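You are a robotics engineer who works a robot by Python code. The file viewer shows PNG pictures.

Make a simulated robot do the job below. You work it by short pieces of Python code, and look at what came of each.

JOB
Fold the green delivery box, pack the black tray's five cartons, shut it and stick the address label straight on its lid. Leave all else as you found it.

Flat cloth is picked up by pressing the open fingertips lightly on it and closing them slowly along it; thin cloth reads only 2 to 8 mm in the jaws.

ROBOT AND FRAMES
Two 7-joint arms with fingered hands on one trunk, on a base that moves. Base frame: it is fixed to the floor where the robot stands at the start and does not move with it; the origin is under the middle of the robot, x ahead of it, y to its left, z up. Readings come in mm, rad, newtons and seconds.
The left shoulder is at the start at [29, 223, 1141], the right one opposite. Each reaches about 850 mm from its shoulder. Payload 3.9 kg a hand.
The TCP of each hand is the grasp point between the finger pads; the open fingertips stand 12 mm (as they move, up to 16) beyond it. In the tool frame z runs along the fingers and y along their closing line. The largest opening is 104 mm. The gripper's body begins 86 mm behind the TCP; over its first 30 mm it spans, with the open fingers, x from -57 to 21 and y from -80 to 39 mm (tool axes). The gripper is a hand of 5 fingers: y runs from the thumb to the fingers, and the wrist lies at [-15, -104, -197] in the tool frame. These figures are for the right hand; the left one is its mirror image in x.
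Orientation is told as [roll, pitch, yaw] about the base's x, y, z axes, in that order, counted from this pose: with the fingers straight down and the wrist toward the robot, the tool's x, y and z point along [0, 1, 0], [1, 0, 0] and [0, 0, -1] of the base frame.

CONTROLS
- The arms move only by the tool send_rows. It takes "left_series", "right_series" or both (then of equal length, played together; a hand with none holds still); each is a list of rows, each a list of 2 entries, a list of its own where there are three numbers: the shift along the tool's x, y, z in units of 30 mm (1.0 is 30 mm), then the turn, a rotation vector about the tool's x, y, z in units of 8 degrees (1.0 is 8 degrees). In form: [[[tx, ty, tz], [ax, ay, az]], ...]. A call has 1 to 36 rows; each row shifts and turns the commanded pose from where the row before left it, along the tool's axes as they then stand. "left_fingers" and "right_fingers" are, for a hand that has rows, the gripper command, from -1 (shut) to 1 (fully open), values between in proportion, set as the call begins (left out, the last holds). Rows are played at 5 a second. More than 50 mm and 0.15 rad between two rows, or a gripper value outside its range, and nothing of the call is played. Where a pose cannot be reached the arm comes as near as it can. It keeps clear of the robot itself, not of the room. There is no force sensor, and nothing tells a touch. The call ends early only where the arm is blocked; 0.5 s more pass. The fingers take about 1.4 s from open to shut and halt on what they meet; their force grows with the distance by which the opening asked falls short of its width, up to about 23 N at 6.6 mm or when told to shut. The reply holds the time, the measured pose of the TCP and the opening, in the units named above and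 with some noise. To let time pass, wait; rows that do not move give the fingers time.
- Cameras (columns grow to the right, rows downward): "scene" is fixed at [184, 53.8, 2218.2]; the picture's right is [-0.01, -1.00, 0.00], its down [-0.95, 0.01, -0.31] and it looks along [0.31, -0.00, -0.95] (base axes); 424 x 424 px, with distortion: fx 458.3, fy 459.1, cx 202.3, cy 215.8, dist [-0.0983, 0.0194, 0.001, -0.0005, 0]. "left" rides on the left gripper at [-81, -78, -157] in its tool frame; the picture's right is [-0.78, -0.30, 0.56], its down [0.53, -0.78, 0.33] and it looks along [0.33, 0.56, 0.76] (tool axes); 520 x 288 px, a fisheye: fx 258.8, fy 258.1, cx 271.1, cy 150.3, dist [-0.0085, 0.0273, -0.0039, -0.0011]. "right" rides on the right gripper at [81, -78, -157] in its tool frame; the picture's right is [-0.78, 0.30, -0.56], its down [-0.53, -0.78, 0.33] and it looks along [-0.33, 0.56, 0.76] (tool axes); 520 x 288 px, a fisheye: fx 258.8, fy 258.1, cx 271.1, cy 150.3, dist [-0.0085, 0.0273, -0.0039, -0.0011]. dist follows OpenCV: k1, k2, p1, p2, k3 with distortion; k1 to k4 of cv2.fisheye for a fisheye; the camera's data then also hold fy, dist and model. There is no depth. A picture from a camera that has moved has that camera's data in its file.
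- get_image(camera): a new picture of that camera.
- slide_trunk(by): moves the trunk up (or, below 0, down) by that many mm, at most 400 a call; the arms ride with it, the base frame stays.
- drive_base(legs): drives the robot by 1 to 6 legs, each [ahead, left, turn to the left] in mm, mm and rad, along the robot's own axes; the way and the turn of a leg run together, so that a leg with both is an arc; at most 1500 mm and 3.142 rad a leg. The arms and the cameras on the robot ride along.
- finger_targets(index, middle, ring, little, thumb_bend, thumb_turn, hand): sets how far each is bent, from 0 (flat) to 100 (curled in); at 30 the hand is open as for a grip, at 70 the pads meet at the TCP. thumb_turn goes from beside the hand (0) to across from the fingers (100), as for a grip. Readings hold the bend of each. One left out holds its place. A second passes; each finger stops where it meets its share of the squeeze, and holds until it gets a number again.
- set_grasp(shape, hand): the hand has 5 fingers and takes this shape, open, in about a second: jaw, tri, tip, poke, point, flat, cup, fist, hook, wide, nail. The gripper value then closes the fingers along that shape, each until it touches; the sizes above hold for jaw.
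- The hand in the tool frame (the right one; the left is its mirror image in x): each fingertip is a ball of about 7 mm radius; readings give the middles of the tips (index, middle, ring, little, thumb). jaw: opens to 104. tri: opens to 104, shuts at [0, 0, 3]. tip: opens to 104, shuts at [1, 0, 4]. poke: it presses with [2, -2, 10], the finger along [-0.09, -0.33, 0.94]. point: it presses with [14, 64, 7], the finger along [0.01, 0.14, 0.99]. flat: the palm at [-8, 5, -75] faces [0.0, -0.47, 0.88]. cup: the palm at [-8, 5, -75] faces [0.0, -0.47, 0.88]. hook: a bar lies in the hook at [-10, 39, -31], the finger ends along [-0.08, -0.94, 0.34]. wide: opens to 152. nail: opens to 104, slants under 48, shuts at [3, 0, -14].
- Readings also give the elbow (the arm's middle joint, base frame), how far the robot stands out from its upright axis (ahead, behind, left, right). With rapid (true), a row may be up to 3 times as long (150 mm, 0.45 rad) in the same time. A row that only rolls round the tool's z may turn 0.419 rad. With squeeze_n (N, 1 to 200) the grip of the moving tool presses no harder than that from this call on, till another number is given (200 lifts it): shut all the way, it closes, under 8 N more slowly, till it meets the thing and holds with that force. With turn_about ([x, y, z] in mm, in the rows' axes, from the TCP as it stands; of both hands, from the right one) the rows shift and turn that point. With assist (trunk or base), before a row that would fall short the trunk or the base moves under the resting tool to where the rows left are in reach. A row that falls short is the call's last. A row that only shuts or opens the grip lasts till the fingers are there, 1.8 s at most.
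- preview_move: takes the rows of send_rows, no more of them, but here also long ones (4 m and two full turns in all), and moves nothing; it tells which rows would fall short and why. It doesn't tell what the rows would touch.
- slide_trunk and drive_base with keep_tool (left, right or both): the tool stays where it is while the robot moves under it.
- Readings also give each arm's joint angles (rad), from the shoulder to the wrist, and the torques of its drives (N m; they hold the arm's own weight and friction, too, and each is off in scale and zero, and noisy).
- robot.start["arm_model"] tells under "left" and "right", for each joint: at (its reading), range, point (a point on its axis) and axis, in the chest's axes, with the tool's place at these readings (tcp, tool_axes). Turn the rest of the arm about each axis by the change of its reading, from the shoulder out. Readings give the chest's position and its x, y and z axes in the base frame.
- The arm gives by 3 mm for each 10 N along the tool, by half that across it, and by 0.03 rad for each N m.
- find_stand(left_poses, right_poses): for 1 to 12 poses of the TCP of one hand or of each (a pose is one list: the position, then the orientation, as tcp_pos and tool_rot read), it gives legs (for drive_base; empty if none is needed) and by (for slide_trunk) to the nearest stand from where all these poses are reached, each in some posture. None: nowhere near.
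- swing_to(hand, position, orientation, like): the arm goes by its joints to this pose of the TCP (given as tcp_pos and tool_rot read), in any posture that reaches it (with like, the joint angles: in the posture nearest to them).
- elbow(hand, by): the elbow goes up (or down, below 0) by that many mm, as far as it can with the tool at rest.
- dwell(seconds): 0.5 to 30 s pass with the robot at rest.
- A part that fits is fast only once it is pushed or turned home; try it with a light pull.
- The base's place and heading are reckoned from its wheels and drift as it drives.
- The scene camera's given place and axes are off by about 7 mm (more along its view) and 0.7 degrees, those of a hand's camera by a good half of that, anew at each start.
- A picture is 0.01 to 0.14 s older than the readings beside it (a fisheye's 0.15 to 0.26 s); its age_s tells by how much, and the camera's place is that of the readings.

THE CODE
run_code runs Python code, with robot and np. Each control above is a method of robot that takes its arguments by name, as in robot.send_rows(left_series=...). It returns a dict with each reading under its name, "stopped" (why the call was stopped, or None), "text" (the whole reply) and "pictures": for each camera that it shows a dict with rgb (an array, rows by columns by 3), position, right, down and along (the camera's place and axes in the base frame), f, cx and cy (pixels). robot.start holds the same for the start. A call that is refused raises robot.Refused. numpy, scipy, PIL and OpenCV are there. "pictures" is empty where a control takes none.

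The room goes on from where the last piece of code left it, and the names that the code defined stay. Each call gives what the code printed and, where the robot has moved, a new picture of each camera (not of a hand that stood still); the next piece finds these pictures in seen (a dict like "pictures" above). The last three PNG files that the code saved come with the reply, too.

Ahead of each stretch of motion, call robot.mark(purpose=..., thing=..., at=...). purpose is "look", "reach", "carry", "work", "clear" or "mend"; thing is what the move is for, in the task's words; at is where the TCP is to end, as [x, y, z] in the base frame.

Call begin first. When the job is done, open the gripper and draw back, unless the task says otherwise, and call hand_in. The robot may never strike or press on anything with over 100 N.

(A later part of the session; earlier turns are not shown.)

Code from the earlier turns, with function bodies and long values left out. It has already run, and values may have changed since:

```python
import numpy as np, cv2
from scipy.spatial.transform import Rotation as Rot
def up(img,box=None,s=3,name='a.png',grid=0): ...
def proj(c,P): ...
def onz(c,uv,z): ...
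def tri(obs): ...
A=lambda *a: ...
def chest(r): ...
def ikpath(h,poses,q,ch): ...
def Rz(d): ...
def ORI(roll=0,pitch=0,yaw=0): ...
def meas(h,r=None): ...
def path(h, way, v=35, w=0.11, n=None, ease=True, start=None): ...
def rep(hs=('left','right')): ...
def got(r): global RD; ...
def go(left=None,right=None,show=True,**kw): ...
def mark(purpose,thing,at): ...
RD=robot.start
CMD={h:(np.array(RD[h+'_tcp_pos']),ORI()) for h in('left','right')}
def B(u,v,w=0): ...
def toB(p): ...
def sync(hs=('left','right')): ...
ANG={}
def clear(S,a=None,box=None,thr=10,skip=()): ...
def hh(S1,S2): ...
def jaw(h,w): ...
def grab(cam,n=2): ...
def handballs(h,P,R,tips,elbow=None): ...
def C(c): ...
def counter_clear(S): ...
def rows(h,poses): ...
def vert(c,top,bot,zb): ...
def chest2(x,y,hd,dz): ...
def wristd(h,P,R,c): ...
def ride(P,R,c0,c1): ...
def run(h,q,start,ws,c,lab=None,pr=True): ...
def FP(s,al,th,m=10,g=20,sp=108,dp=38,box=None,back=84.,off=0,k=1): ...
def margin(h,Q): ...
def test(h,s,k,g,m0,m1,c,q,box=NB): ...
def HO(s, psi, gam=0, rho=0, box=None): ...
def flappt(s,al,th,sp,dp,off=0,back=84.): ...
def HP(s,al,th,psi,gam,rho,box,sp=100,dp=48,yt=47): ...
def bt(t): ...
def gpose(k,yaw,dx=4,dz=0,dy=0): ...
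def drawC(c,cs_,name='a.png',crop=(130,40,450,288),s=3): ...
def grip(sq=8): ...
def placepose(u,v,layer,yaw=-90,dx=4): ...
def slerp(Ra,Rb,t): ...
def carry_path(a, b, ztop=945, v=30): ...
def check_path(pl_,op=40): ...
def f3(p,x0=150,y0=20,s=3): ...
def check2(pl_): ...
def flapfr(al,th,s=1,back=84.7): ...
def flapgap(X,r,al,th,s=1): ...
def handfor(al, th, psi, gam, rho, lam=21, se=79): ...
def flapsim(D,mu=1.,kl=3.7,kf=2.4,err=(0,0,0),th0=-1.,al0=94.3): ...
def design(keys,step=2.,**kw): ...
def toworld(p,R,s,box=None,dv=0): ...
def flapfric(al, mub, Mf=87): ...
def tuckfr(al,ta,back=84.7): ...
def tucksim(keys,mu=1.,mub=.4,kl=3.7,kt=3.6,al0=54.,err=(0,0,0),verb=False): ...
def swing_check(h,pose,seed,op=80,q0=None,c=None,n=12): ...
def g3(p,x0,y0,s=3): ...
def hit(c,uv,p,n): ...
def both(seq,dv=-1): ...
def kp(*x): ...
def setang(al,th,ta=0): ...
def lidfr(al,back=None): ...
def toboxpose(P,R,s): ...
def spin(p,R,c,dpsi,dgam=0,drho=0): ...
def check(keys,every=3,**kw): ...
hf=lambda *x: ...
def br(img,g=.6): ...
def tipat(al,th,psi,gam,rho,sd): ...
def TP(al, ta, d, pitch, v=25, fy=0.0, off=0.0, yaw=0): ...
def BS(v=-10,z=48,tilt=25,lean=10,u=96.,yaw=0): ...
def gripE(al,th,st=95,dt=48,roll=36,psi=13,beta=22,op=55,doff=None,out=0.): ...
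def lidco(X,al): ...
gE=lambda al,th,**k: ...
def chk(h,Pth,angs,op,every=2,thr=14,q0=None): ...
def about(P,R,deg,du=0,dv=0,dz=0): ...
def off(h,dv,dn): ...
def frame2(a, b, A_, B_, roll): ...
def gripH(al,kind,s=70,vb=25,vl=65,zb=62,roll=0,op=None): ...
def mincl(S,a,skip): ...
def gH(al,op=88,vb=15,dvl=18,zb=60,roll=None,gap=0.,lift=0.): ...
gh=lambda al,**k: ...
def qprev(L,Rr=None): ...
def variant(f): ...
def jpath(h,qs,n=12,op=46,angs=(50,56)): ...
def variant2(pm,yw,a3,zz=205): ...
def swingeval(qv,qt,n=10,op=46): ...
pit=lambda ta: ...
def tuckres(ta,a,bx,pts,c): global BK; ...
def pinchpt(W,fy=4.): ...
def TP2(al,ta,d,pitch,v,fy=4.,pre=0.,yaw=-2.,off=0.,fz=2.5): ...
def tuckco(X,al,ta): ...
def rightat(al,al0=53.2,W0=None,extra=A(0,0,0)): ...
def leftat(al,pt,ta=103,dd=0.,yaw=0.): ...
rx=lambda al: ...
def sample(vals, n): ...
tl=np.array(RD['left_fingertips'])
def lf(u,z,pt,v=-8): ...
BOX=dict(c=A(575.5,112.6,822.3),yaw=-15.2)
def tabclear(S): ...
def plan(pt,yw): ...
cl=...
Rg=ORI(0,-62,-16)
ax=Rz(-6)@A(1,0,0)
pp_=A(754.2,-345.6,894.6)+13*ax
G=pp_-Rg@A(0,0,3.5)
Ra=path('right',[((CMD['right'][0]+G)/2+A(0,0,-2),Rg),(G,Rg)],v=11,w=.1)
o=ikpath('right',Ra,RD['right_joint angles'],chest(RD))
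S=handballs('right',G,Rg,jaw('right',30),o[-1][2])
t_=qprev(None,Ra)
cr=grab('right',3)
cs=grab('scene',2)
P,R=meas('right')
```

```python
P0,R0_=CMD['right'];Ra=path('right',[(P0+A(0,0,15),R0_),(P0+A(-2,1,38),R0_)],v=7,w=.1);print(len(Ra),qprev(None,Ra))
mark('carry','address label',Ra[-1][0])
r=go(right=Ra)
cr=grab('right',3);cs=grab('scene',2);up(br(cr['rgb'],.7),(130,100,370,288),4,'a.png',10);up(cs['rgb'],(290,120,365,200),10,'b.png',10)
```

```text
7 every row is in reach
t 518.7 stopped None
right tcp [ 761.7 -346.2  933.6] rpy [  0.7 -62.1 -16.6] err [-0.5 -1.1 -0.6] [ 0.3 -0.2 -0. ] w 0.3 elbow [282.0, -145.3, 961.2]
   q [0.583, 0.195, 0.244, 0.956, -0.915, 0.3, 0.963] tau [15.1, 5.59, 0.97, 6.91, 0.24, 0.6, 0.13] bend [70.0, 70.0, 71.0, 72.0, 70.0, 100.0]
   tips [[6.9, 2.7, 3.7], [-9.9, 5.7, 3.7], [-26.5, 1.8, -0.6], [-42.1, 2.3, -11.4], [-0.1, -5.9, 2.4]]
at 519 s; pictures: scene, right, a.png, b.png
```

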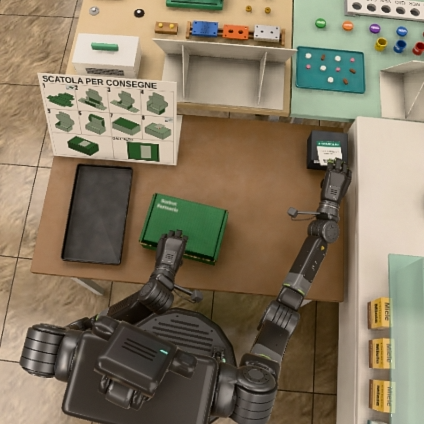

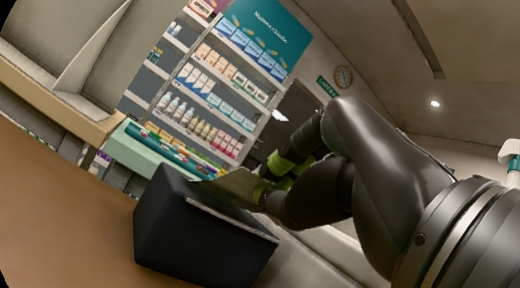

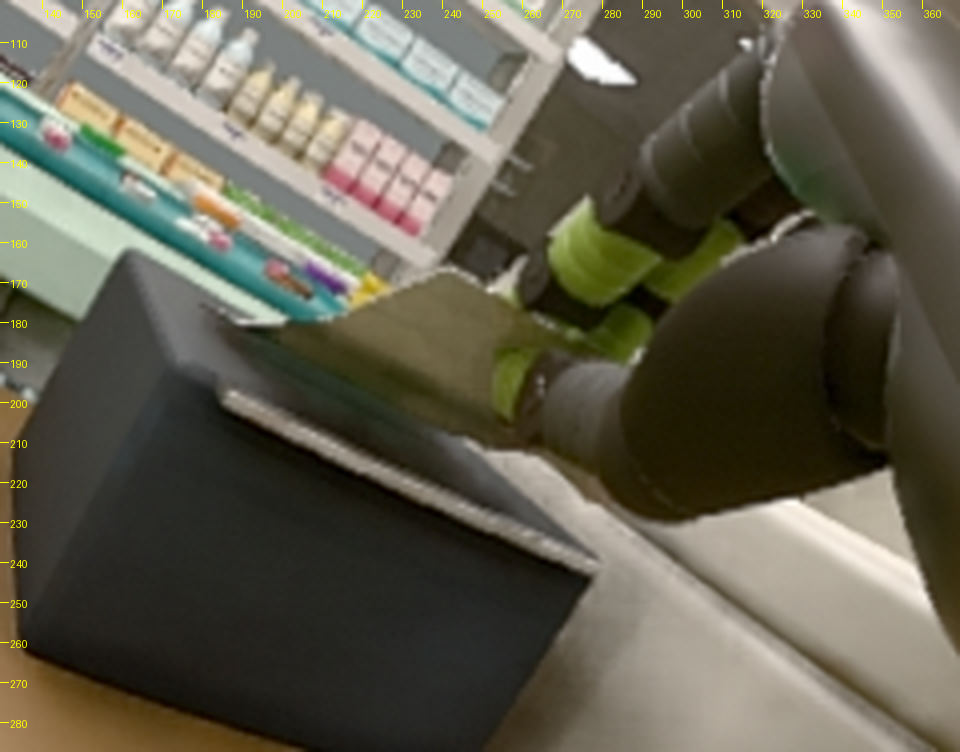

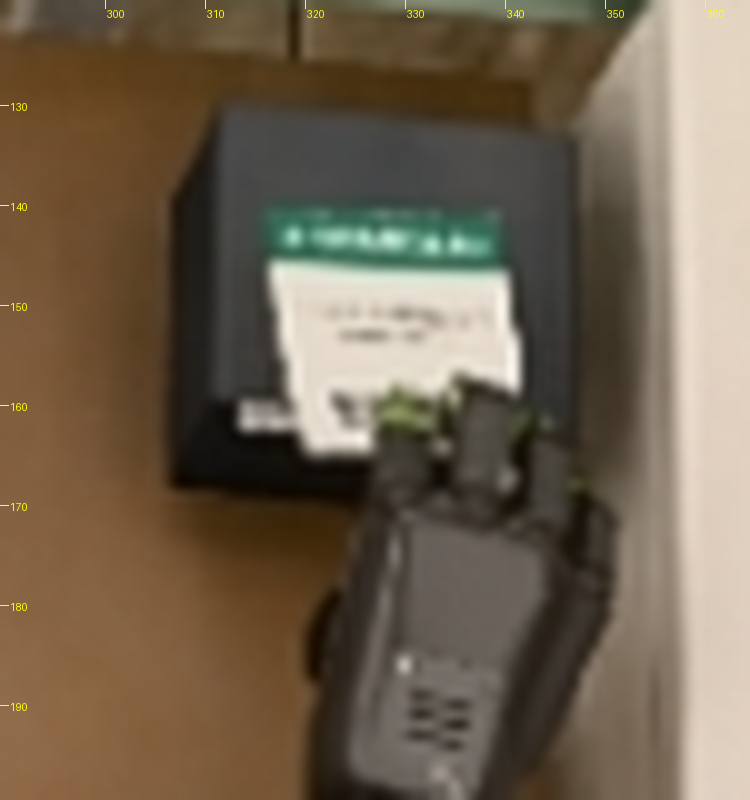

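```python
ch=chest(RD);chR=ch;Qb=Rz(BOX['yaw']);P0,R0_=CMD['right'];Pl,Rl=CMD['left']
for pt in (70,58):
    Rp=Qb@ORI(0,-pt,-12)
    way=[(P0+A(-8,8,55),R0_),(A(700,-220,1020),slerp(R0_,Rp,.3)),(A(600,0,1020),slerp(R0_,Rp,.8)),(B(-30,0,178),Rp)]
    Ra=path('right',way,v=36,w=.14);dn=path('right',[(B(-38,0,101),Rp)],v=30,start=Ra[-1])
    o=ikpath('right',Ra+dn,RD['right_joint angles'],ch);print(pt,len(Ra),[x[0].round(2).tolist() for x in o[3::4]],o[-1][2].round())
    for yw,ptl in ((-70,10),(-50,10),(-85,20)):
        Rw=Qb@ORI(0,-ptl,yw);wl=[(Pl+A(0,15,35),slerp(Rl,Rw,.2)),(B(40,120,140),Rw)]
        La=path('left',wl,v=25,w=.13);La=La+[La[-1]]*(len(Ra+dn)-len(La))
        ol=ikpath('left',La+[(B(50,0,90),Rw)],RD['left_joint angles'],ch)
        print('   ',yw,ptl,ol[-2][0].round(2),ol[-1][0].round(2),round(max(x[1] for x in ol),1),ol[-1][2].round(),qprev(La,Ra+dn)[:170])
```

```text
70 19 [[0.47, 0.44, -0.14, 1.35, -0.78, -0.11, 1.22], [0.24, 0.27, -0.22, 1.8, -0.92, -0.45, 1.12], [0.03, -0.0, -0.42, 1.99, -1.39, -0.61, 1.18], [-0.08, -0.12, -0.71, 1.94, -1.79, -0.84, 1.32], [-0.12, -0.17, -0.88, 1.78, -1.99, -1.04, 1.46]] [ 99.  21. 896.]
    -70 10 [ 1.96  0.75 -2.39  1.68  2.82 -0.46 -1.33] [ 1.8   0.44 -2.32  1.6   2.83 -0.22 -1.21] 123.6 [ 526.  459. 1269.] left hand would fall short: row 4, 5, 6, 7, 8, 9, 10, 11, 12 (row 4: joint 5, 7 at its end (1 is at the shoulder); short by 8.0 mm and 0.105 rad; another posture of the a
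    -50 10 [ 0.2   0.31 -0.64  2.22  2.83  1.22 -2.97] [ 0.26  0.06 -0.73  1.96  2.83  1.19 -2.97] 160.7 [302. 385. 904.] left hand would fall short: row 4, 5, 6, 7, 8, 9, 10 (row 4: joint 5, 7 at its end (1 is at the shoulder); short by 12.0 mm and 0.105 rad; another posture of the arm reac
    -85 20 [ 1.64  0.83 -2.    1.47  2.78 -0.83 -1.58] [ 1.52  0.56 -1.98  1.41  2.78 -0.6  -1.53] 41.5 [ 521.  491. 1193.] left hand would fall short: row 4, 5, 6, 7, 8, 9, 10, 11, 12, 13, 14 (row 4: joint 5, 7 at its end (1 is at the shoulder); short by 6.0 mm and 0.105 rad; another posture 
58 19 [[0.48, 0.46, -0.17, 1.36, -0.75, -0.13, 1.22], [0.29, 0.38, -0.33, 1.84, -0.74, -0.6, 1.08], [0.14, 0.12, -0.53, 2.06, -1.05, -0.87, 0.97], [0.02, -0.08, -0.8, 2.04, -1.41, -1.04, 1.01], [-0.04, -0.15, -0.95, 1.89, -1.62, -1.16, 1.16]] [112.   9. 894.]
    -70 10 [ 1.96  0.75 -2.39  1.68  2.82 -0.46 -1.33] [ 1.8   0.44 -2.32  1.6   2.83 -0.22 -1.21] 123.6 [ 526.  459. 1269.] left hand would fall short: row 4, 5, 6, 7, 8, 9, 10, 11, 12 (row 4: joint 5, 7 at its end (1 is at the shoulder); short by 8.0 mm and 0.105 rad; another posture of the a
    -50 10 [ 0.2   0.31 -0.64  2.22  2.83  1.22 -2.97] [ 0.26  0.06 -0.73  1.96  2.83  1.19 -2.97] 160.7 [302. 385. 904.] left hand would fall short: row 4, 5, 6, 7, 8, 9, 10 (row 4: joint 5, 7 at its end (1 is at the shoulder); short by 12.0 mm and 0.105 rad; another posture of the arm reac
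    -85 20 [ 1.64  0.83 -2.    1.47  2.78 -0.83 -1.58] [ 1.52  0.56 -1.98  1.41  2.78 -0.6  -1.53] 41.5 [ 521.  491. 1193.] left hand would fall short: row 4, 5, 6, 7, 8, 9, 10, 11, 12, 13, 14 (row 4: joint 5, 7 at its end (1 is at the shoulder); short by 6.0 mm and 0.105 rad; another posture
at 519 s; pictures: scene
```

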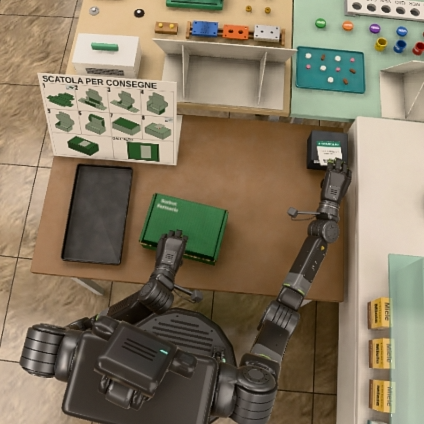

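```python
Rw=Qb@ORI(0,-34,-6);wl=[(Pl+A(0,20,25),slerp(Rl,Rw,.2)),(B(-5,185,140),Rw)]
for pt in (70,62):
    Rp=Qb@ORI(0,-pt,-12)
    way=[(P0+A(-8,8,55),R0_),(A(700,-220,1020),slerp(R0_,Rp,.3)),(A(600,0,1020),slerp(R0_,Rp,.8)),(B(-25,0,178),Rp)]
    Ra=path('right',way,v=36,w=.14);dn=path('right',[(B(-38,0,101),Rp)],v=30,start=Ra[-1])
    La=path('left',wl,v=25,w=.13);La=La+[La[-1]]*(len(Ra+dn)-len(La))
    print(pt,len(Ra),qprev(La,Ra+dn))
    ol=ikpath('left',La,RD['left_joint angles'],ch);o=ikpath('right',Ra+dn,RD['right_joint angles'],ch)
    print(ol[-1][0].round(2),[hh(handballs('left',*a_,jaw('left',40),x[2]),handballs('right',*b_,jaw('right',0),y[2])) for a_,b_,x,y in list(zip(La,Ra+dn,ol,o))[12::3]])
```

```text
70 19 every row is in reach
[ 1.38  1.17 -1.99  2.36  2.83  1.07 -1.34] ['cam-cam:114', 'cam-cam:39', 'cam-cam:24', 'cam-cam:85']
62 19 every row is in reach
[ 1.38  1.17 -1.99  2.36  2.83  1.07 -1.34] ['cam-cam:110', 'cam-cam:28', 'cam-cam:0', 'cam-cam:62']
at 519 s; pictures: scene
```

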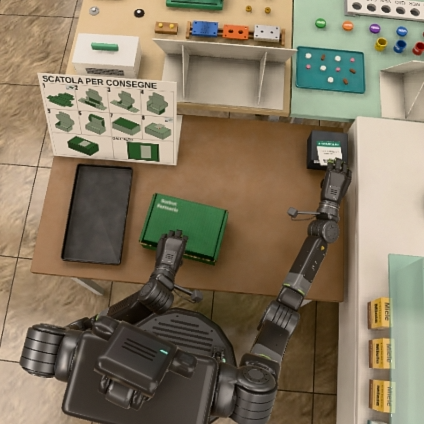

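```python
Rp=Qb@ORI(0,-70,-12)
way=[(P0+A(-8,8,55),R0_),(A(700,-220,1020),slerp(R0_,Rp,.3)),(A(600,0,1020),slerp(R0_,Rp,.8)),(B(-25,0,178),Rp)]
Ra=path('right',way,v=36,w=.14);dn=path('right',[(B(-38,0,101),Rp)],v=30,start=Ra[-1]);o=ikpath('right',Ra+dn,RD['right_joint angles'],ch)
def fakecam(h,P,R):
    c=dict(C(cl if h=='left' else cr));P0_,R0c=meas(h);Q=R@R0c.T
    c['position']=P+Q@(c['position']-P0_)
    for k in('right','down','along'): c[k]=Q@c[k]
    return c
cl=grab('left',1)
for p,pt,yw in ((A(40,200,170),50,0),(A(60,190,150),50,0),(A(60,200,160),45,5),(A(70,180,150),55,0),(A(50,210,150),55,-5)):
    Rw=Qb@ORI(0,-pt,yw);wl=[(Pl+A(0,25,30),slerp(Rl,Rw,.35)),(B(*p),Rw)];La=path('left',wl,v=28,w=.13);La=La+[La[-1]]*(len(Ra+dn)-len(La))
    ol=ikpath('left',La,RD['left_joint angles'],ch);c=fakecam('left',*La[-1])
    print(p,pt,yw,ol[-1][0].round(2),ol[-1][2].round(),[hh(handballs('left',*a_,jaw('left',40),x[2]),handballs('right',*b_,jaw('right',0),y[2])) for a_,b_,x,y in list(zip(La,Ra+dn,ol,o))[15::3]],toB(c['position']).round(),
          [np.round(proj(c,B(*x))).tolist() for x in ((-50,38,80),(62,38,80),(62,-38,80),(-50,-38,80))])
```

```text
[ 40. 200. 170.] 50 0 [ 0.1   0.8  -0.49  2.24  2.63  0.8  -1.94] [292. 614. 986.] ['cam-cam:26', 'cam-cam:26', 'cam-palm:72'] [-132.  120.  214.] [[588.0, 239.0], [493.0, 172.0], [549.0, 125.0], [655.0, 158.0]]
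[ 60. 190. 150.] 50 0 [ 0.15  0.74 -0.54  2.14  2.58  0.76 -1.92] [302. 595. 973.] ['cam-cam:16', 'cam-cam:30', 'cam-palm:53'] [-112.  110.  194.] [[602.0, 244.0], [489.0, 166.0], [551.0, 115.0], [673.0, 147.0]]
[ 60. 200. 160.] 45 5 [ 0.18  0.69 -0.5   2.19  2.74  0.93 -2.1 ] [310. 580. 965.] ['cam-cam:29', 'wrist-cam:41', 'cam-palm:60'] [-100.  106.  219.] [[607.0, 280.0], [507.0, 174.0], [572.0, 123.0], [687.0, 188.0]]
[ 70. 180. 150.] 55 0 [ 0.16  0.7  -0.59  2.08  2.37  0.72 -1.78] [303. 584. 965.] ['cam-cam:9', 'wrist-cam:19', 'cam-palm:40'] [-105.  100.  179.] [[613.0, 263.0], [489.0, 180.0], [557.0, 123.0], [690.0, 147.0]]
[ 50. 210. 150.] 55 -5 [ 0.04  0.83 -0.47  2.11  2.36  0.56 -1.66] [281. 624. 992.] ['cam-cam:42', 'cam-cam:13', 'cam-cam:56'] [-132.  146.  179.] [[608.0, 178.0], [494.0, 150.0], [545.0, 103.0], [654.0, 101.0]]
at 519 s; pictures: none, as the robot has not moved
```

```python
Rw=Qb@ORI(0,-52,0);wl=[(Pl+A(0,30,30),slerp(Rl,Rw,.35)),(B(45,265,170),Rw)];La=path('left',wl,v=30,w=.13);nl=len(La);La=La+[La[-1]]*(len(Ra+dn)-len(La))
ol=ikpath('left',La,RD['left_joint angles'],ch);print(nl,ol[-1][0].round(2),ol[-1][2].round(),[hh(handballs('left',*a_,jaw('left',40),x[2]),handballs('right',*b_,jaw('right',0),y[2])) for a_,b_,x,y in list(zip(La,Ra+dn,ol,o))[12::2]])
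print([counter_clear(handballs('right',*W,jaw('right',0),x[2]))[0] for W,x in zip(Ra,o)][:10],[clear(handballs('left',*W,tl),ANG,thr=10) for W in La[:5]])
t_=qprev(La,Ra+dn);print(t_)
if 'every row' in t_:
    mark('carry','address label',Ra[-1][0])
    r=go(left=La[:len(Ra)],right=Ra)
    cr=grab('right',3);cs=grab('scene',3);up(br(cr['rgb'],.7),(100,100,370,288),4,'a.png',10);up(cs['rgb'],(130,185,245,275),8,'b.png',10)
```

```text
13 [-0.02  0.95 -0.34  2.16  2.56  0.62 -1.72] [ 276.  652. 1022.] ['cam-cam:157', 'cam-cam:105', 'cam-cam:69', 'cam-cam:52', 'cam-cam:78', 'cam-cam:110']
[46, 60, 72, 92, 107, 118, 137, 159, 184, 211] ['', '', '', '', '']
every row is in reach
t 523.8 stopped None
left tcp [688.6 356.5 992.7] rpy [ -0.2 -52.1 -15.1] err [ 0.2 -0.   0.4] [-0.1 -0.1 -0. ] w 41.1 elbow [277.2, 648.5, 1021.1]
   q [-0.014, 0.948, -0.34, 2.161, 2.567, 0.616, -1.726] tau [7.43, 7.58, 5.43, 4.88, -0.78, -0.14, 0.05] bend [64.0, 61.0, 66.0, 68.0, 47.0, 100.0]
   tips [[-6.1, 14.1, 4.0], [12.3, 16.5, 5.9], [27.9, 12.8, 0.3], [41.4, 13.0, -12.2], [3.7, -41.4, 2.7]]
right tcp [551.6 118.1 999.3] rpy [  0.6 -70.3 -27.7] err [ 0.2 -1.1 -1. ] [ 0.1 -0.4  0.1] w 0.3 elbow [161.4, -23.5, 893.9]
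   q [0.129, -0.019, -1.084, 1.81, -1.709, -1.295, 1.33] tau [6.53, -4.68, 1.34, 5.87, -0.95, 0.31, 0.13] bend [70.0, 71.0, 71.0, 72.0, 70.0, 100.0]
   tips [[6.9, 2.7, 3.7], [-10.6, 5.8, 3.1], [-26.5, 1.8, -0.6], [-42.1, 2.3, -11.4], [0.8, -5.2, 2.1]]
at 524 s; pictures: scene, right, left, a.png, b.png
```

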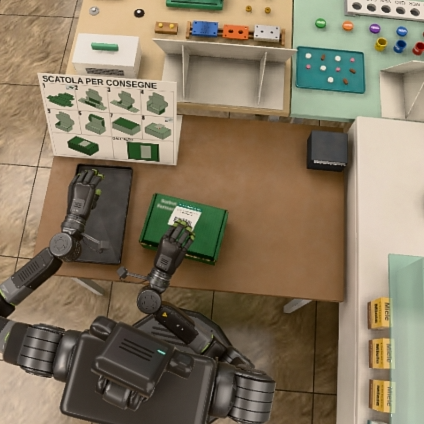

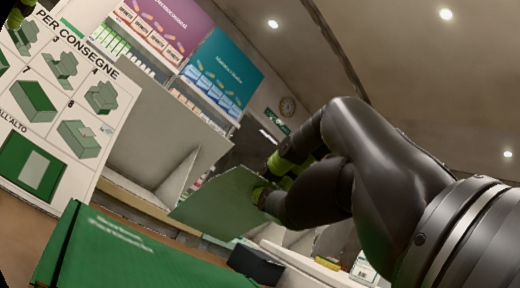

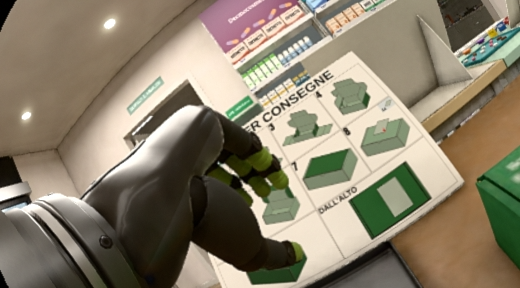

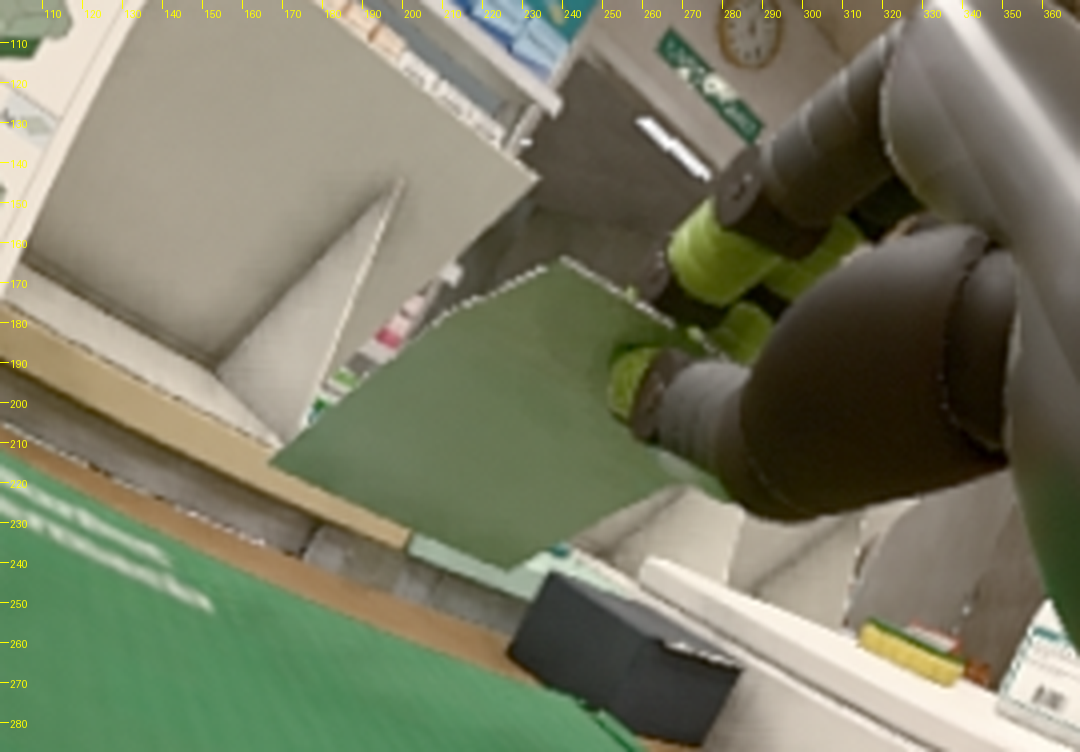

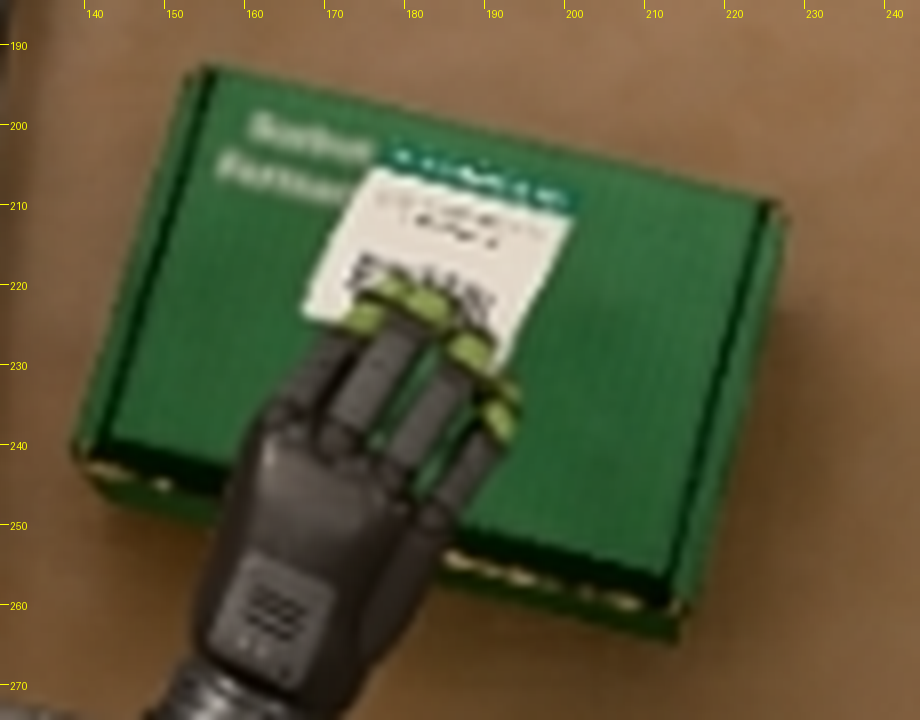

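```python
cs=grab('scene',6);cr=grab('right',4)
up(br(cs['rgb'],.8),(160,195,210,240),18,'a.png',5);up(br(cr['rgb'],.7),(150,150,300,255),7,'b.png',10)
```

```text
at 524 s; pictures: a.png, b.png
```

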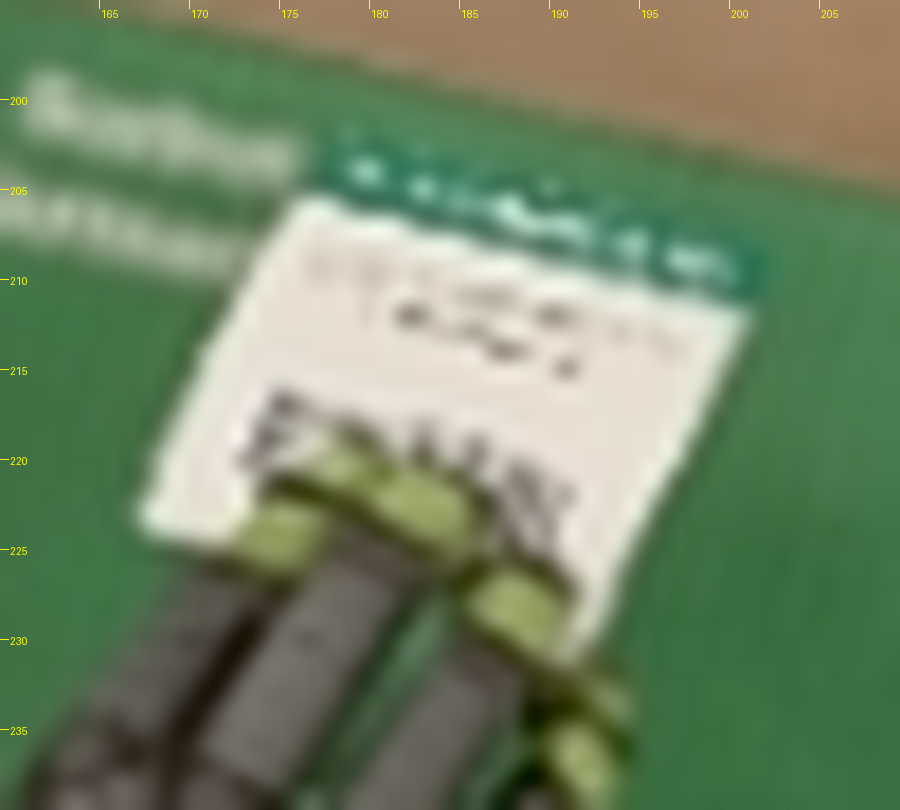

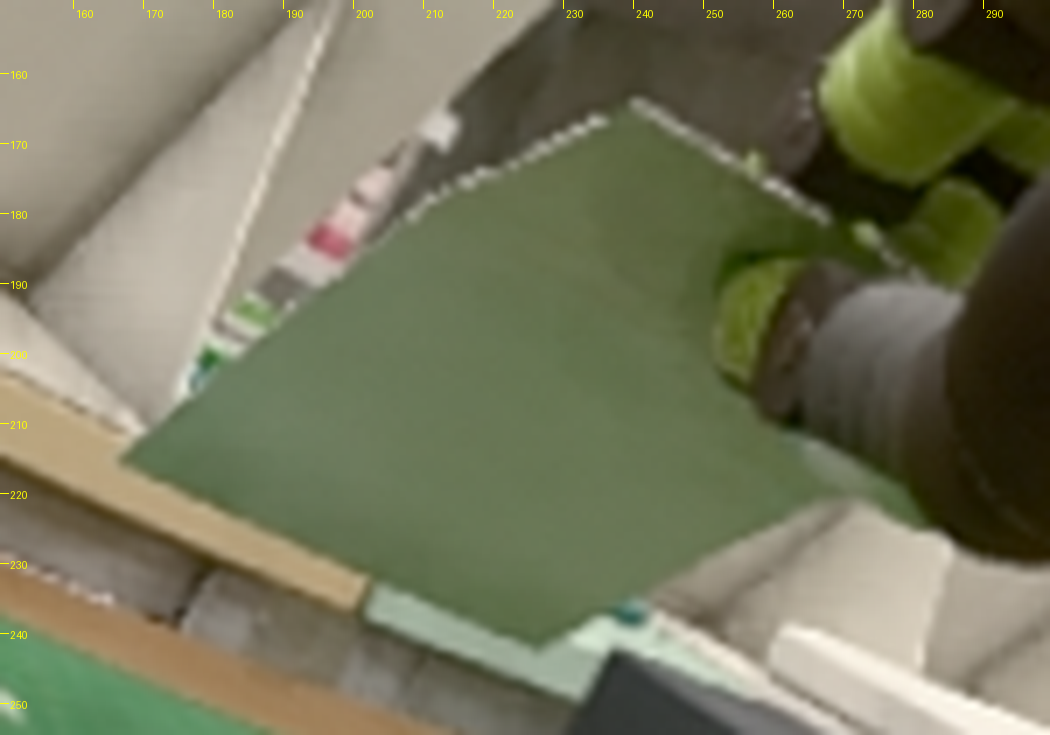

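```python
T={}
for nm,a_,b_ in (('NL',(166.8,223.7),(239.8,163.3)),('FL',(177.5,201.3),(166.3,215.3)),('FR',(202.5,208),(226.7,242.5))):
    p,e=tri([(C(cs),a_),(C(cr),b_)]);T[nm]=p;print(nm,toB(p).round(1),e)
print('width',np.linalg.norm(T['FL']-T['FR']).round(1),'chord',np.linalg.norm(T['FL']-T['NL']).round(1))
for uv,z in (((175.7,205.2),952),((201.3,211.6),952),((192.2,230),995),((166.8,223.7),1002)): print(toB(onz(C(cs),uv,z)).round(1))
P,R=meas('right');print('pinch',toB(P+R@A(0,-1,3)).round(1),[toB(P+R@np.array(t)).round(1).tolist() for t in RD['right_fingertips']])
up(br(cs['rgb']),(130,185,245,275),8,'c.png',10)
for uv in ((156.4,193.7),(224.3,210.5),(143.2,238.8),(213.2,256.3)): print('lid',toB(onz(C(cs),uv,900.5)).round(1))
```

```text
NL [-34.8  37.6 179.5] [1.2, 1.2]
FL [ 57.1  34.1 113.7] [3.4, 3.4]
FR [ 55.2 -41.9 115. ] [1.9, 1.9]
width 76.1 chord 113.1
[ 40.3  36.8 129.7]
[ 40.  -41.1 129.7]
[-32.3 -34.  172.7]
[-34.3  38.7 179.7]
pinch [-22.1  -1.5 175. ] [[-18.8, 4.9, 178.3], [-21.9, -12.4, 181.4], [-29.9, -26.9, 178.8], [-42.9, -40.1, 182.9], [-24.1, -0.2, 171.4]]
lid [ 78.  112.5  78.2]
lid [  77.3 -103.4   78.2]
lid [-69.9 110.5  78.2]
lid [ -69.2 -105.5   78.2]
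at 524 s; pictures: c.png
```

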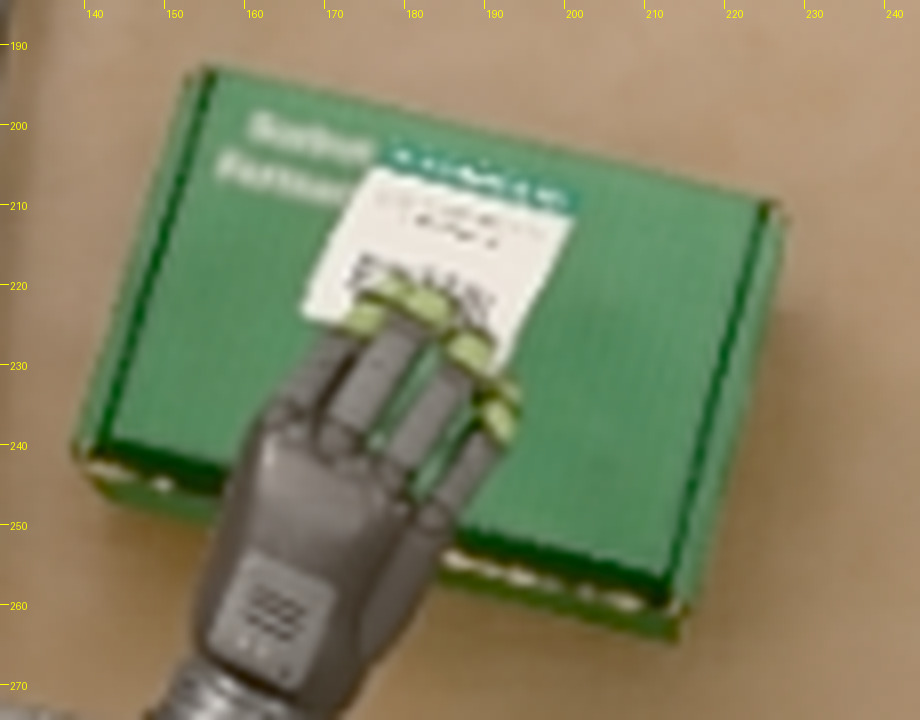

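```python
Pc,Rc=CMD['right'];pl=A(0,-1,3);er=meas('right')[0]-Pc
Rl_=Rz(1.0)@Rc;tr=np.array(RD['right_fingertips']);uF=61.3;zF=79.3
def lay(u,z,v=3.0): return B(u,v,z)-Rl_@pl-er,Rl_
way=[lay(-17.5,156,2),lay(uF-78.5,zF+60.5),lay(uF-89,zF+45),lay(uF-95.7,zF+30),lay(uF-99.3,zF+13.5)]
Ra=path('right',way,v=7,w=.05);print(len(Ra),[toB(W[0]+W[1]@pl+er).round(1).tolist() for W in Ra[-8:]])
S=handballs('right',Ra[-1][0]+er,Ra[-1][1],tr);print(clear(S,ANG,thr=15),tabclear(S))
t_=qprev(None,Ra);print(t_)
if 'every row' in t_:
    mark('carry','address label',Ra[-1][0])
    r=go(right=Ra)
    cr=grab('right',3);cs=grab('scene',5);up(br(cr['rgb'],.7),(100,100,370,288),4,'a.png',10);up(br(cs['rgb'],.8),(130,185,245,275),8,'b.png',10)
```

```text
16 [[-25.4, 3.0, 127.6], [-29.0, 3.0, 121.9], [-31.8, 3.0, 116.2], [-33.9, 3.0, 110.8], [-35.4, 3.0, 105.9], [-36.5, 3.0, 101.3], [-37.4, 3.0, 97.0], [-38.0, 3.0, 92.8]]
front/thumb:0 lid/thumb:4 tuck/thumb:4 lid/thumbT:6 lid/indexT:13 front/bulb:14 lid/ringT:14 (44, 'wrist')
every row is in reach
t 527.5 stopped None
right tcp [536.4 127.6 915.9] rpy [  0.2 -70.4 -26.2] err [-0.8 -0.  -2.2] [-0.1 -0.4  0.2] w 0.3 elbow [149.7, -33.3, 891.7]
   q [0.094, 0.012, -1.136, 1.588, -1.794, -1.374, 1.592] tau [4.97, -4.77, 1.45, 5.63, -0.65, 0.04, 0.05] bend [70.0, 71.0, 71.0, 72.0, 70.0, 100.0]
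   tips [[7.1, 4.3, 3.7], [-10.6, 5.8, 3.1], [-27.8, 2.7, 0.2], [-42.1, 2.3, -11.4], [2.0, -6.4, 3.2]]
at 528 s; pictures: scene, right, a.png, b.png
```

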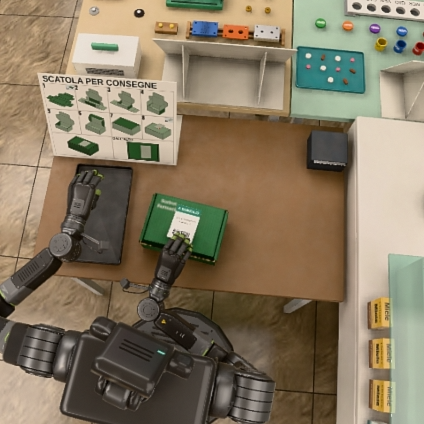

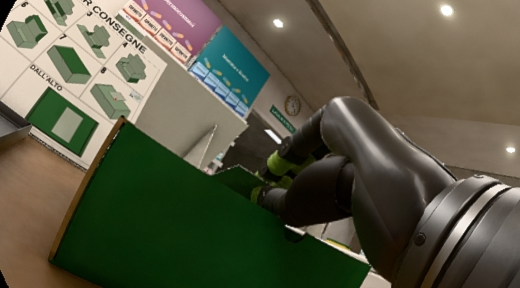

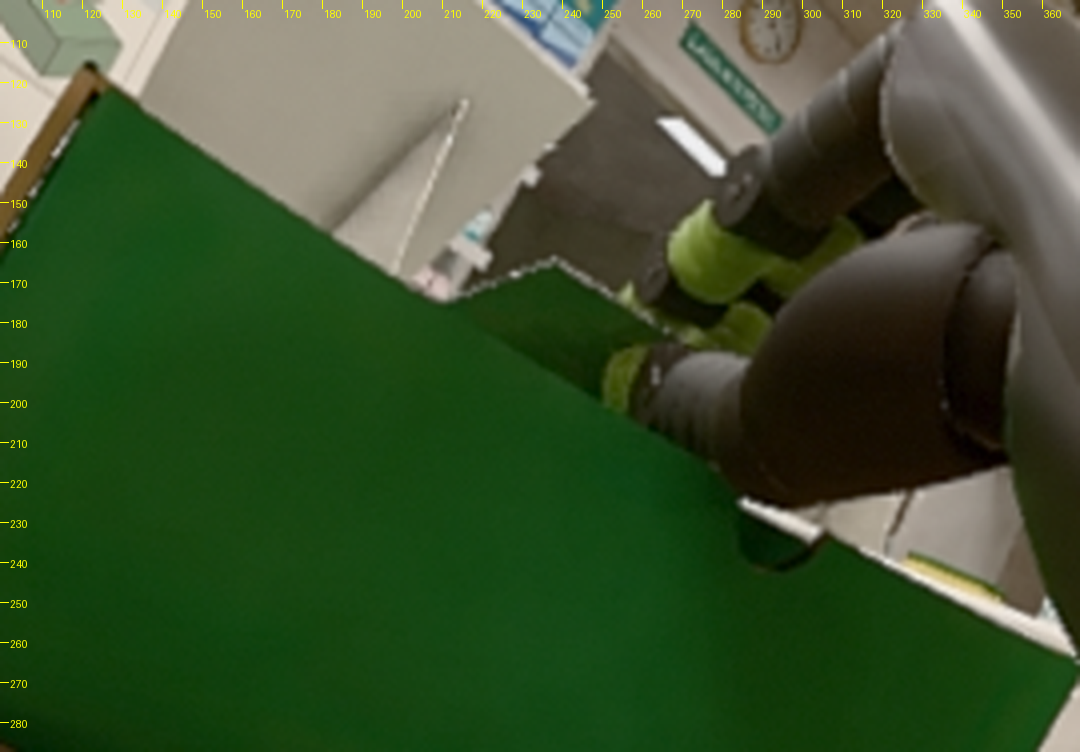

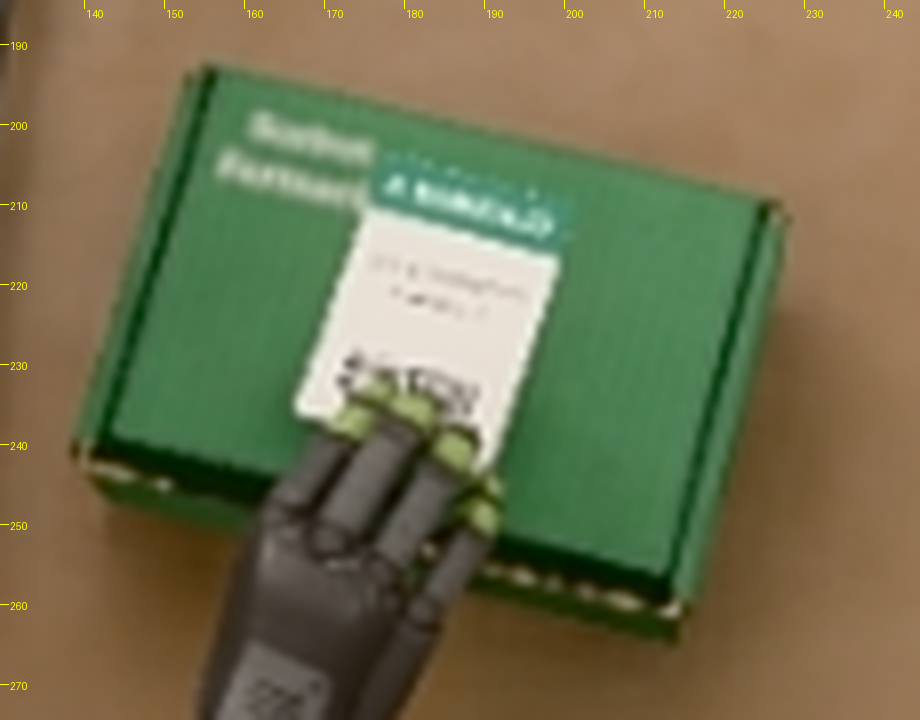

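```python
def boxview(c,z=900.8,s=3,name='a.png'):
    from PIL import Image,ImageDraw
    import cv2
    us=np.arange(100,-100,-1/s);vs=np.arange(140,-140,-1/s);U,V=np.meshgrid(us,vs,indexing='ij')
    X=BOX['c']+np.c_[U.ravel(),V.ravel(),np.full(U.size,z-BOX['c'][2])]@Rz(BOX['yaw']).T
    uv=np.asarray(proj(C(c),X)).reshape(len(us),len(vs),2).astype(np.float32)
    im=cv2.remap(br(c['rgb'],.8),uv[...,0]-.5,uv[...,1]-.5,cv2.INTER_CUBIC);I=Image.fromarray(im);d=ImageDraw.Draw(I)
    for u in range(-80,81,20): d.line([0,(100-u)*s,8,(100-u)*s],fill='yellow');d.text((10,(100-u)*s-5),str(u),fill='yellow')
    for v in range(-120,121,20): d.line([(140-v)*s,0,(140-v)*s,8],fill='yellow');d.text(((140-v)*s-8,10),str(v),fill='yellow')
    I.save(name);return im,us,vs
im,us,vs=boxview(cs)
def edges(im,us,vs,ulist):
    g=im[...,2].astype(float)
    for u in ulist:
        i=np.abs(us-u).argmin();row=g[i-3:i+4].mean(0);m=(np.abs(vs)<60);hi=np.percentile(row[np.abs(vs)<30],80);lo=np.median(row[(vs<-50)&(vs>-90)]);w=np.where(m&(row>(hi+lo)/2))[0]
        gg=im[i-3:i+4,:,1].mean(0);l=vs[(vs>100)&(vs<122)][gg[(vs>100)&(vs<122)].argmin()];r_=vs[(vs<-95)&(vs>-115)][gg[(vs<-95)&(vs>-115)].argmin()]
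        print(u,'label',round(vs[w[0]],1),round(vs[w[-1]],1),'mid',round((vs[w[0]]+vs[w[-1]])/2,1),'| lid gaps',round(l,1),round(r_,1),'mid',round((l+r_)/2,1))
edges(im,us,vs,(30,20,10,0,-10))
```

```text
30 label 39.7 -37.3 mid 1.2 | lid gaps 111.0 -106.7 mid 2.2
20 label 40.3 -36.7 mid 1.8 | lid gaps 111.0 -107.0 mid 2.0
10 label 41.0 -35.7 mid 2.7 | lid gaps 111.0 -107.3 mid 1.8
0 label 41.7 -35.3 mid 3.2 | lid gaps 111.0 -107.0 mid 2.0
-10 label 42.0 -35.0 mid 3.5 | lid gaps 111.3 -106.7 mid 2.3
at 528 s; pictures: a.png
```

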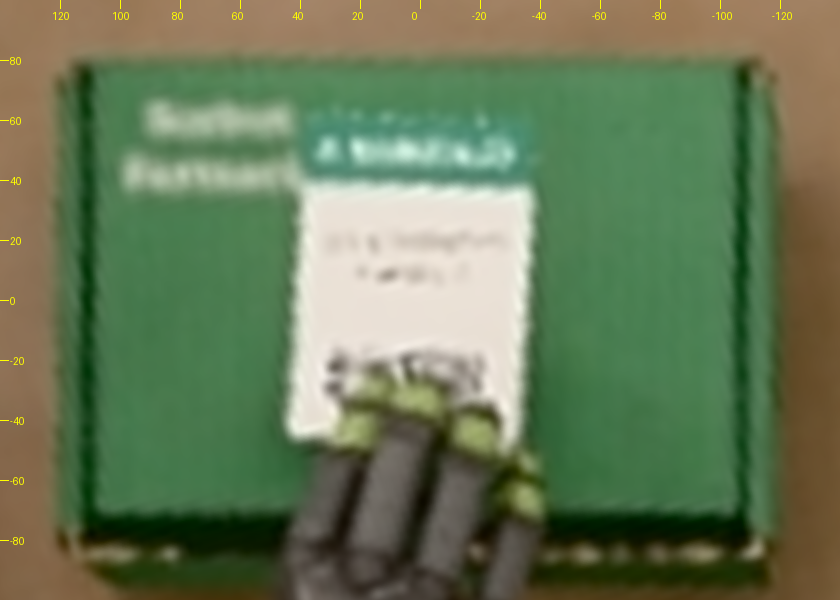

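```python
Pc,Rc=CMD['right'];c0=B(8,2,80);Qz=Rz(1.7);W=(c0+Qz@(Pc-c0)+A(0,0,.8),Qz@Rc)
mark('carry','address label',W[0]);r=go(right=path('right',[W],n=3),show=False)
cs=grab('scene',5);im,us,vs=boxview(cs);edges(im,us,vs,(30,20,10,0,-10));rep(('right',))
```

```text
30 label 38.7 -38.3 mid 0.2 | lid gaps 110.3 -108.3 mid 1.0
20 label 39.3 -38.0 mid 0.7 | lid gaps 110.3 -108.3 mid 1.0
10 label 40.0 -37.3 mid 1.3 | lid gaps 110.3 -108.0 mid 1.2
0 label 40.3 -36.7 mid 1.8 | lid gaps 110.0 -107.3 mid 1.3
-10 label 40.7 -35.3 mid 2.7 | lid gaps 110.3 -107.3 mid 1.5
t 528.4 stopped None
right tcp [539.3 126.4 916.3] rpy [ -0.2 -70.4 -24.2] err [ 2.6  0.2 -2.6] [-0.2 -0.3  0. ] w 0.3 elbow [149.9, -37.4, 892.6]
   q [0.094, 0.035, -1.138, 1.614, -1.782, -1.349, 1.592] tau [4.88, -3.44, 1.37, 5.29, -0.6, -0.14, 0.06] bend [70.0, 71.0, 71.0, 72.0, 71.0, 100.0]
   tips [[6.3, 4.0, 3.9], [-10.9, 5.3, 3.0], [-26.9, 1.9, 0.7], [-42.1, 2.3, -11.4], [0.5, -6.5, 2.6]]
at 528 s; pictures: scene, a.png
```

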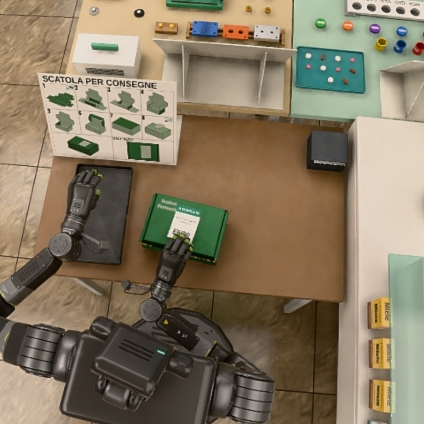

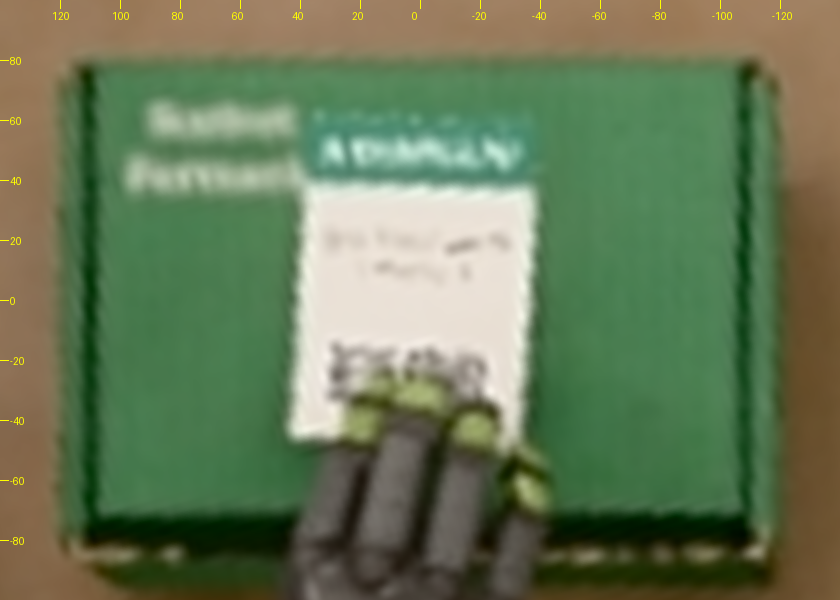

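```python
ch=chest(RD);chR=ch;Pc,Rc=CMD['right'];Qb=Rz(BOX['yaw']);mid=A(-10.8,7,3.7)
def pressR(yw,pt): return Qb@ORI(0,-pt,yw)@Rot.from_rotvec([0,np.radians(0),0]).as_matrix()
for yw,pt in ((60,-3),(75,-3),(45,-3)):
    Rp=pressR(yw,pt);hov=(B(52.5,1.5,105)-Rp@mid,Rp)
    way=[(Pc+Qb@A(-14,0,1.5),Rc),(Pc+Qb@A(-28,0,10),Rc),(Pc+Qb@A(-22,-4,50),slerp(Rc,Rp,.25)),(B(15,0,140),slerp(Rc,Rp,.75)),hov]
    Ra=path('right',way,v=22,w=.14);end=[(B(-44,1.5,84)-Rp@mid,Rp)]
    o=ikpath('right',Ra+end,RD['right_joint angles'],ch)
    print(yw,len(Ra),qprev(None,Ra+path('right',end,v=30,start=Ra[-1]))[:140]);print('  ',[x[0].round(2).tolist() for x in o[-2:]],o[-1][2].round(),[counter_clear(handballs('right',*W,jaw('right',30),x[2]))[0] for W,x in zip(Ra,o)][-6:])
    print('  ',[toB(hov[0]+Rp@t).round(1).tolist() for t in jaw('right',0)])
```

```text
60 19 every row is in reach
   [[0.82, 0.2, -0.77, 1.64, 0.81, -1.47, -0.08], [0.64, 0.27, -0.84, 1.98, 0.68, -1.53, 0.1]] [ 289. -148.  967.] [165, 168, 172, 177, 183, 190]
   [[37.9, 9.9, 104.7], [52.7, 1.4, 104.7], [67.1, -5.6, 108.6], [81.4, -10.8, 120.5], [35.7, -6.0, 106.5]]
75 20 every row is in reach
   [[0.97, 0.3, -0.94, 1.55, 1.12, -1.34, -0.3], [0.81, 0.39, -0.99, 1.92, 0.98, -1.36, -0.07]] [ 312. -189. 1011.] [135, 142, 150, 156, 163, 172]
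   [[36.3, 5.8, 104.7], [52.7, 1.4, 104.7], [68.5, -1.5, 108.6], [83.6, -2.9, 120.5], [38.2, -10.1, 106.5]]
45 17 every row is in reach
   [[0.69, 0.06, -0.63, 1.7, 0.49, -1.59, 0.06], [0.49, 0.11, -0.73, 2.03, 0.37, -1.68, 0.19]] [265. -92. 935.] [212, 214, 217, 220, 223, 228]
   [[40.6, 13.4, 104.7], [52.6, 1.3, 104.7], [64.8, -9.1, 108.6], [77.3, -17.9, 120.5], [34.3, -1.4, 106.5]]
at 528 s; pictures: scene
```

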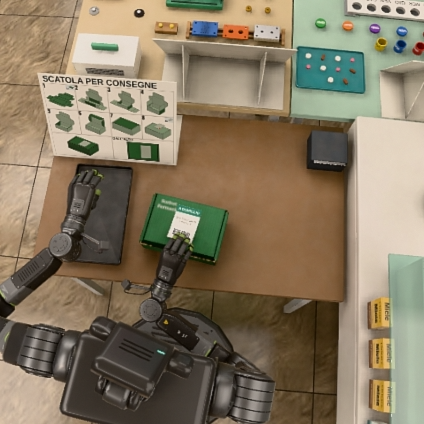

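```python
import inspect
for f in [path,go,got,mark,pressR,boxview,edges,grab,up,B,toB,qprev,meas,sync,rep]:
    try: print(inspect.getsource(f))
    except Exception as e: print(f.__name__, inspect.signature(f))
print(CMD['right']); print(BOX)
cs=grab('scene',4); cr=grab('right',3)
print(type(cs), cs.keys() if isinstance(cs,dict) else '')
```

```text
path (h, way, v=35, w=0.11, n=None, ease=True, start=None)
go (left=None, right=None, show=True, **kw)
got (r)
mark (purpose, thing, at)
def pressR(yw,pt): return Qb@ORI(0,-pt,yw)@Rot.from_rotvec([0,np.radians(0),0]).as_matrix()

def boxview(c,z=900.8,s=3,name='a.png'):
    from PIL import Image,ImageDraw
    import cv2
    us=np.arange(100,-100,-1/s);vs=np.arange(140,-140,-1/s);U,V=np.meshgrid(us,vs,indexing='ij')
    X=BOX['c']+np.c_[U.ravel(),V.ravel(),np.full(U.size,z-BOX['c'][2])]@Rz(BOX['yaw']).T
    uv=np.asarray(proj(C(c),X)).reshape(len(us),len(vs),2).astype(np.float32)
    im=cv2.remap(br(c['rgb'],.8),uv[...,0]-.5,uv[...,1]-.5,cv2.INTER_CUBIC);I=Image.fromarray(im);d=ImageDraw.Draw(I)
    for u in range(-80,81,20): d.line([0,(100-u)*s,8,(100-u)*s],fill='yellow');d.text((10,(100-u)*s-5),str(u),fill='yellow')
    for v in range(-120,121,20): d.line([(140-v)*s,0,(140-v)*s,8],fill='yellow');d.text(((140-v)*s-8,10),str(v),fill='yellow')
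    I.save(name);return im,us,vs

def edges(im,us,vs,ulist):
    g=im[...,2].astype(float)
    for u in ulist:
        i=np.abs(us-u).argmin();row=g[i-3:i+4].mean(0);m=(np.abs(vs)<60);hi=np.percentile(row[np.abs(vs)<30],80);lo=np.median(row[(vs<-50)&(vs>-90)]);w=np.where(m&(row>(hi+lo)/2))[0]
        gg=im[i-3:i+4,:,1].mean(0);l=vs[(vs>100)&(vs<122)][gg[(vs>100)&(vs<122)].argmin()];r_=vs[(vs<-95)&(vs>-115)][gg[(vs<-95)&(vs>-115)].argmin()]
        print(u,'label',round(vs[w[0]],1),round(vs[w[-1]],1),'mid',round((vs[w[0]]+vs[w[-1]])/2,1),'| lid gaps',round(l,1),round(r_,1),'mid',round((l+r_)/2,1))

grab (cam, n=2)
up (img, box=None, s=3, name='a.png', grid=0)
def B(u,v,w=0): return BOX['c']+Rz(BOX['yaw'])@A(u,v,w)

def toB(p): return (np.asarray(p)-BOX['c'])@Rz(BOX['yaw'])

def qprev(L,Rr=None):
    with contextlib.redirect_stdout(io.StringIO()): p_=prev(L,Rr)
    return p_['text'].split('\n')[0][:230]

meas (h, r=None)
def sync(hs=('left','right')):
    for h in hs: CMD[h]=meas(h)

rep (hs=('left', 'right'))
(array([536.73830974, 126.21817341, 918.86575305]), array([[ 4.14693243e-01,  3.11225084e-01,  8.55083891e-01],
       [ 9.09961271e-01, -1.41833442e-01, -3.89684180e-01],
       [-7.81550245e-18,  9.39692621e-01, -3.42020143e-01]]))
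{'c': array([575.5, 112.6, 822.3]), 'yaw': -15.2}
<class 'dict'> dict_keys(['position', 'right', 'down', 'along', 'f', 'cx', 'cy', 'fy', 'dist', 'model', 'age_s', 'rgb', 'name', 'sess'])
at 528 s; pictures: none, as the robot has not moved
```

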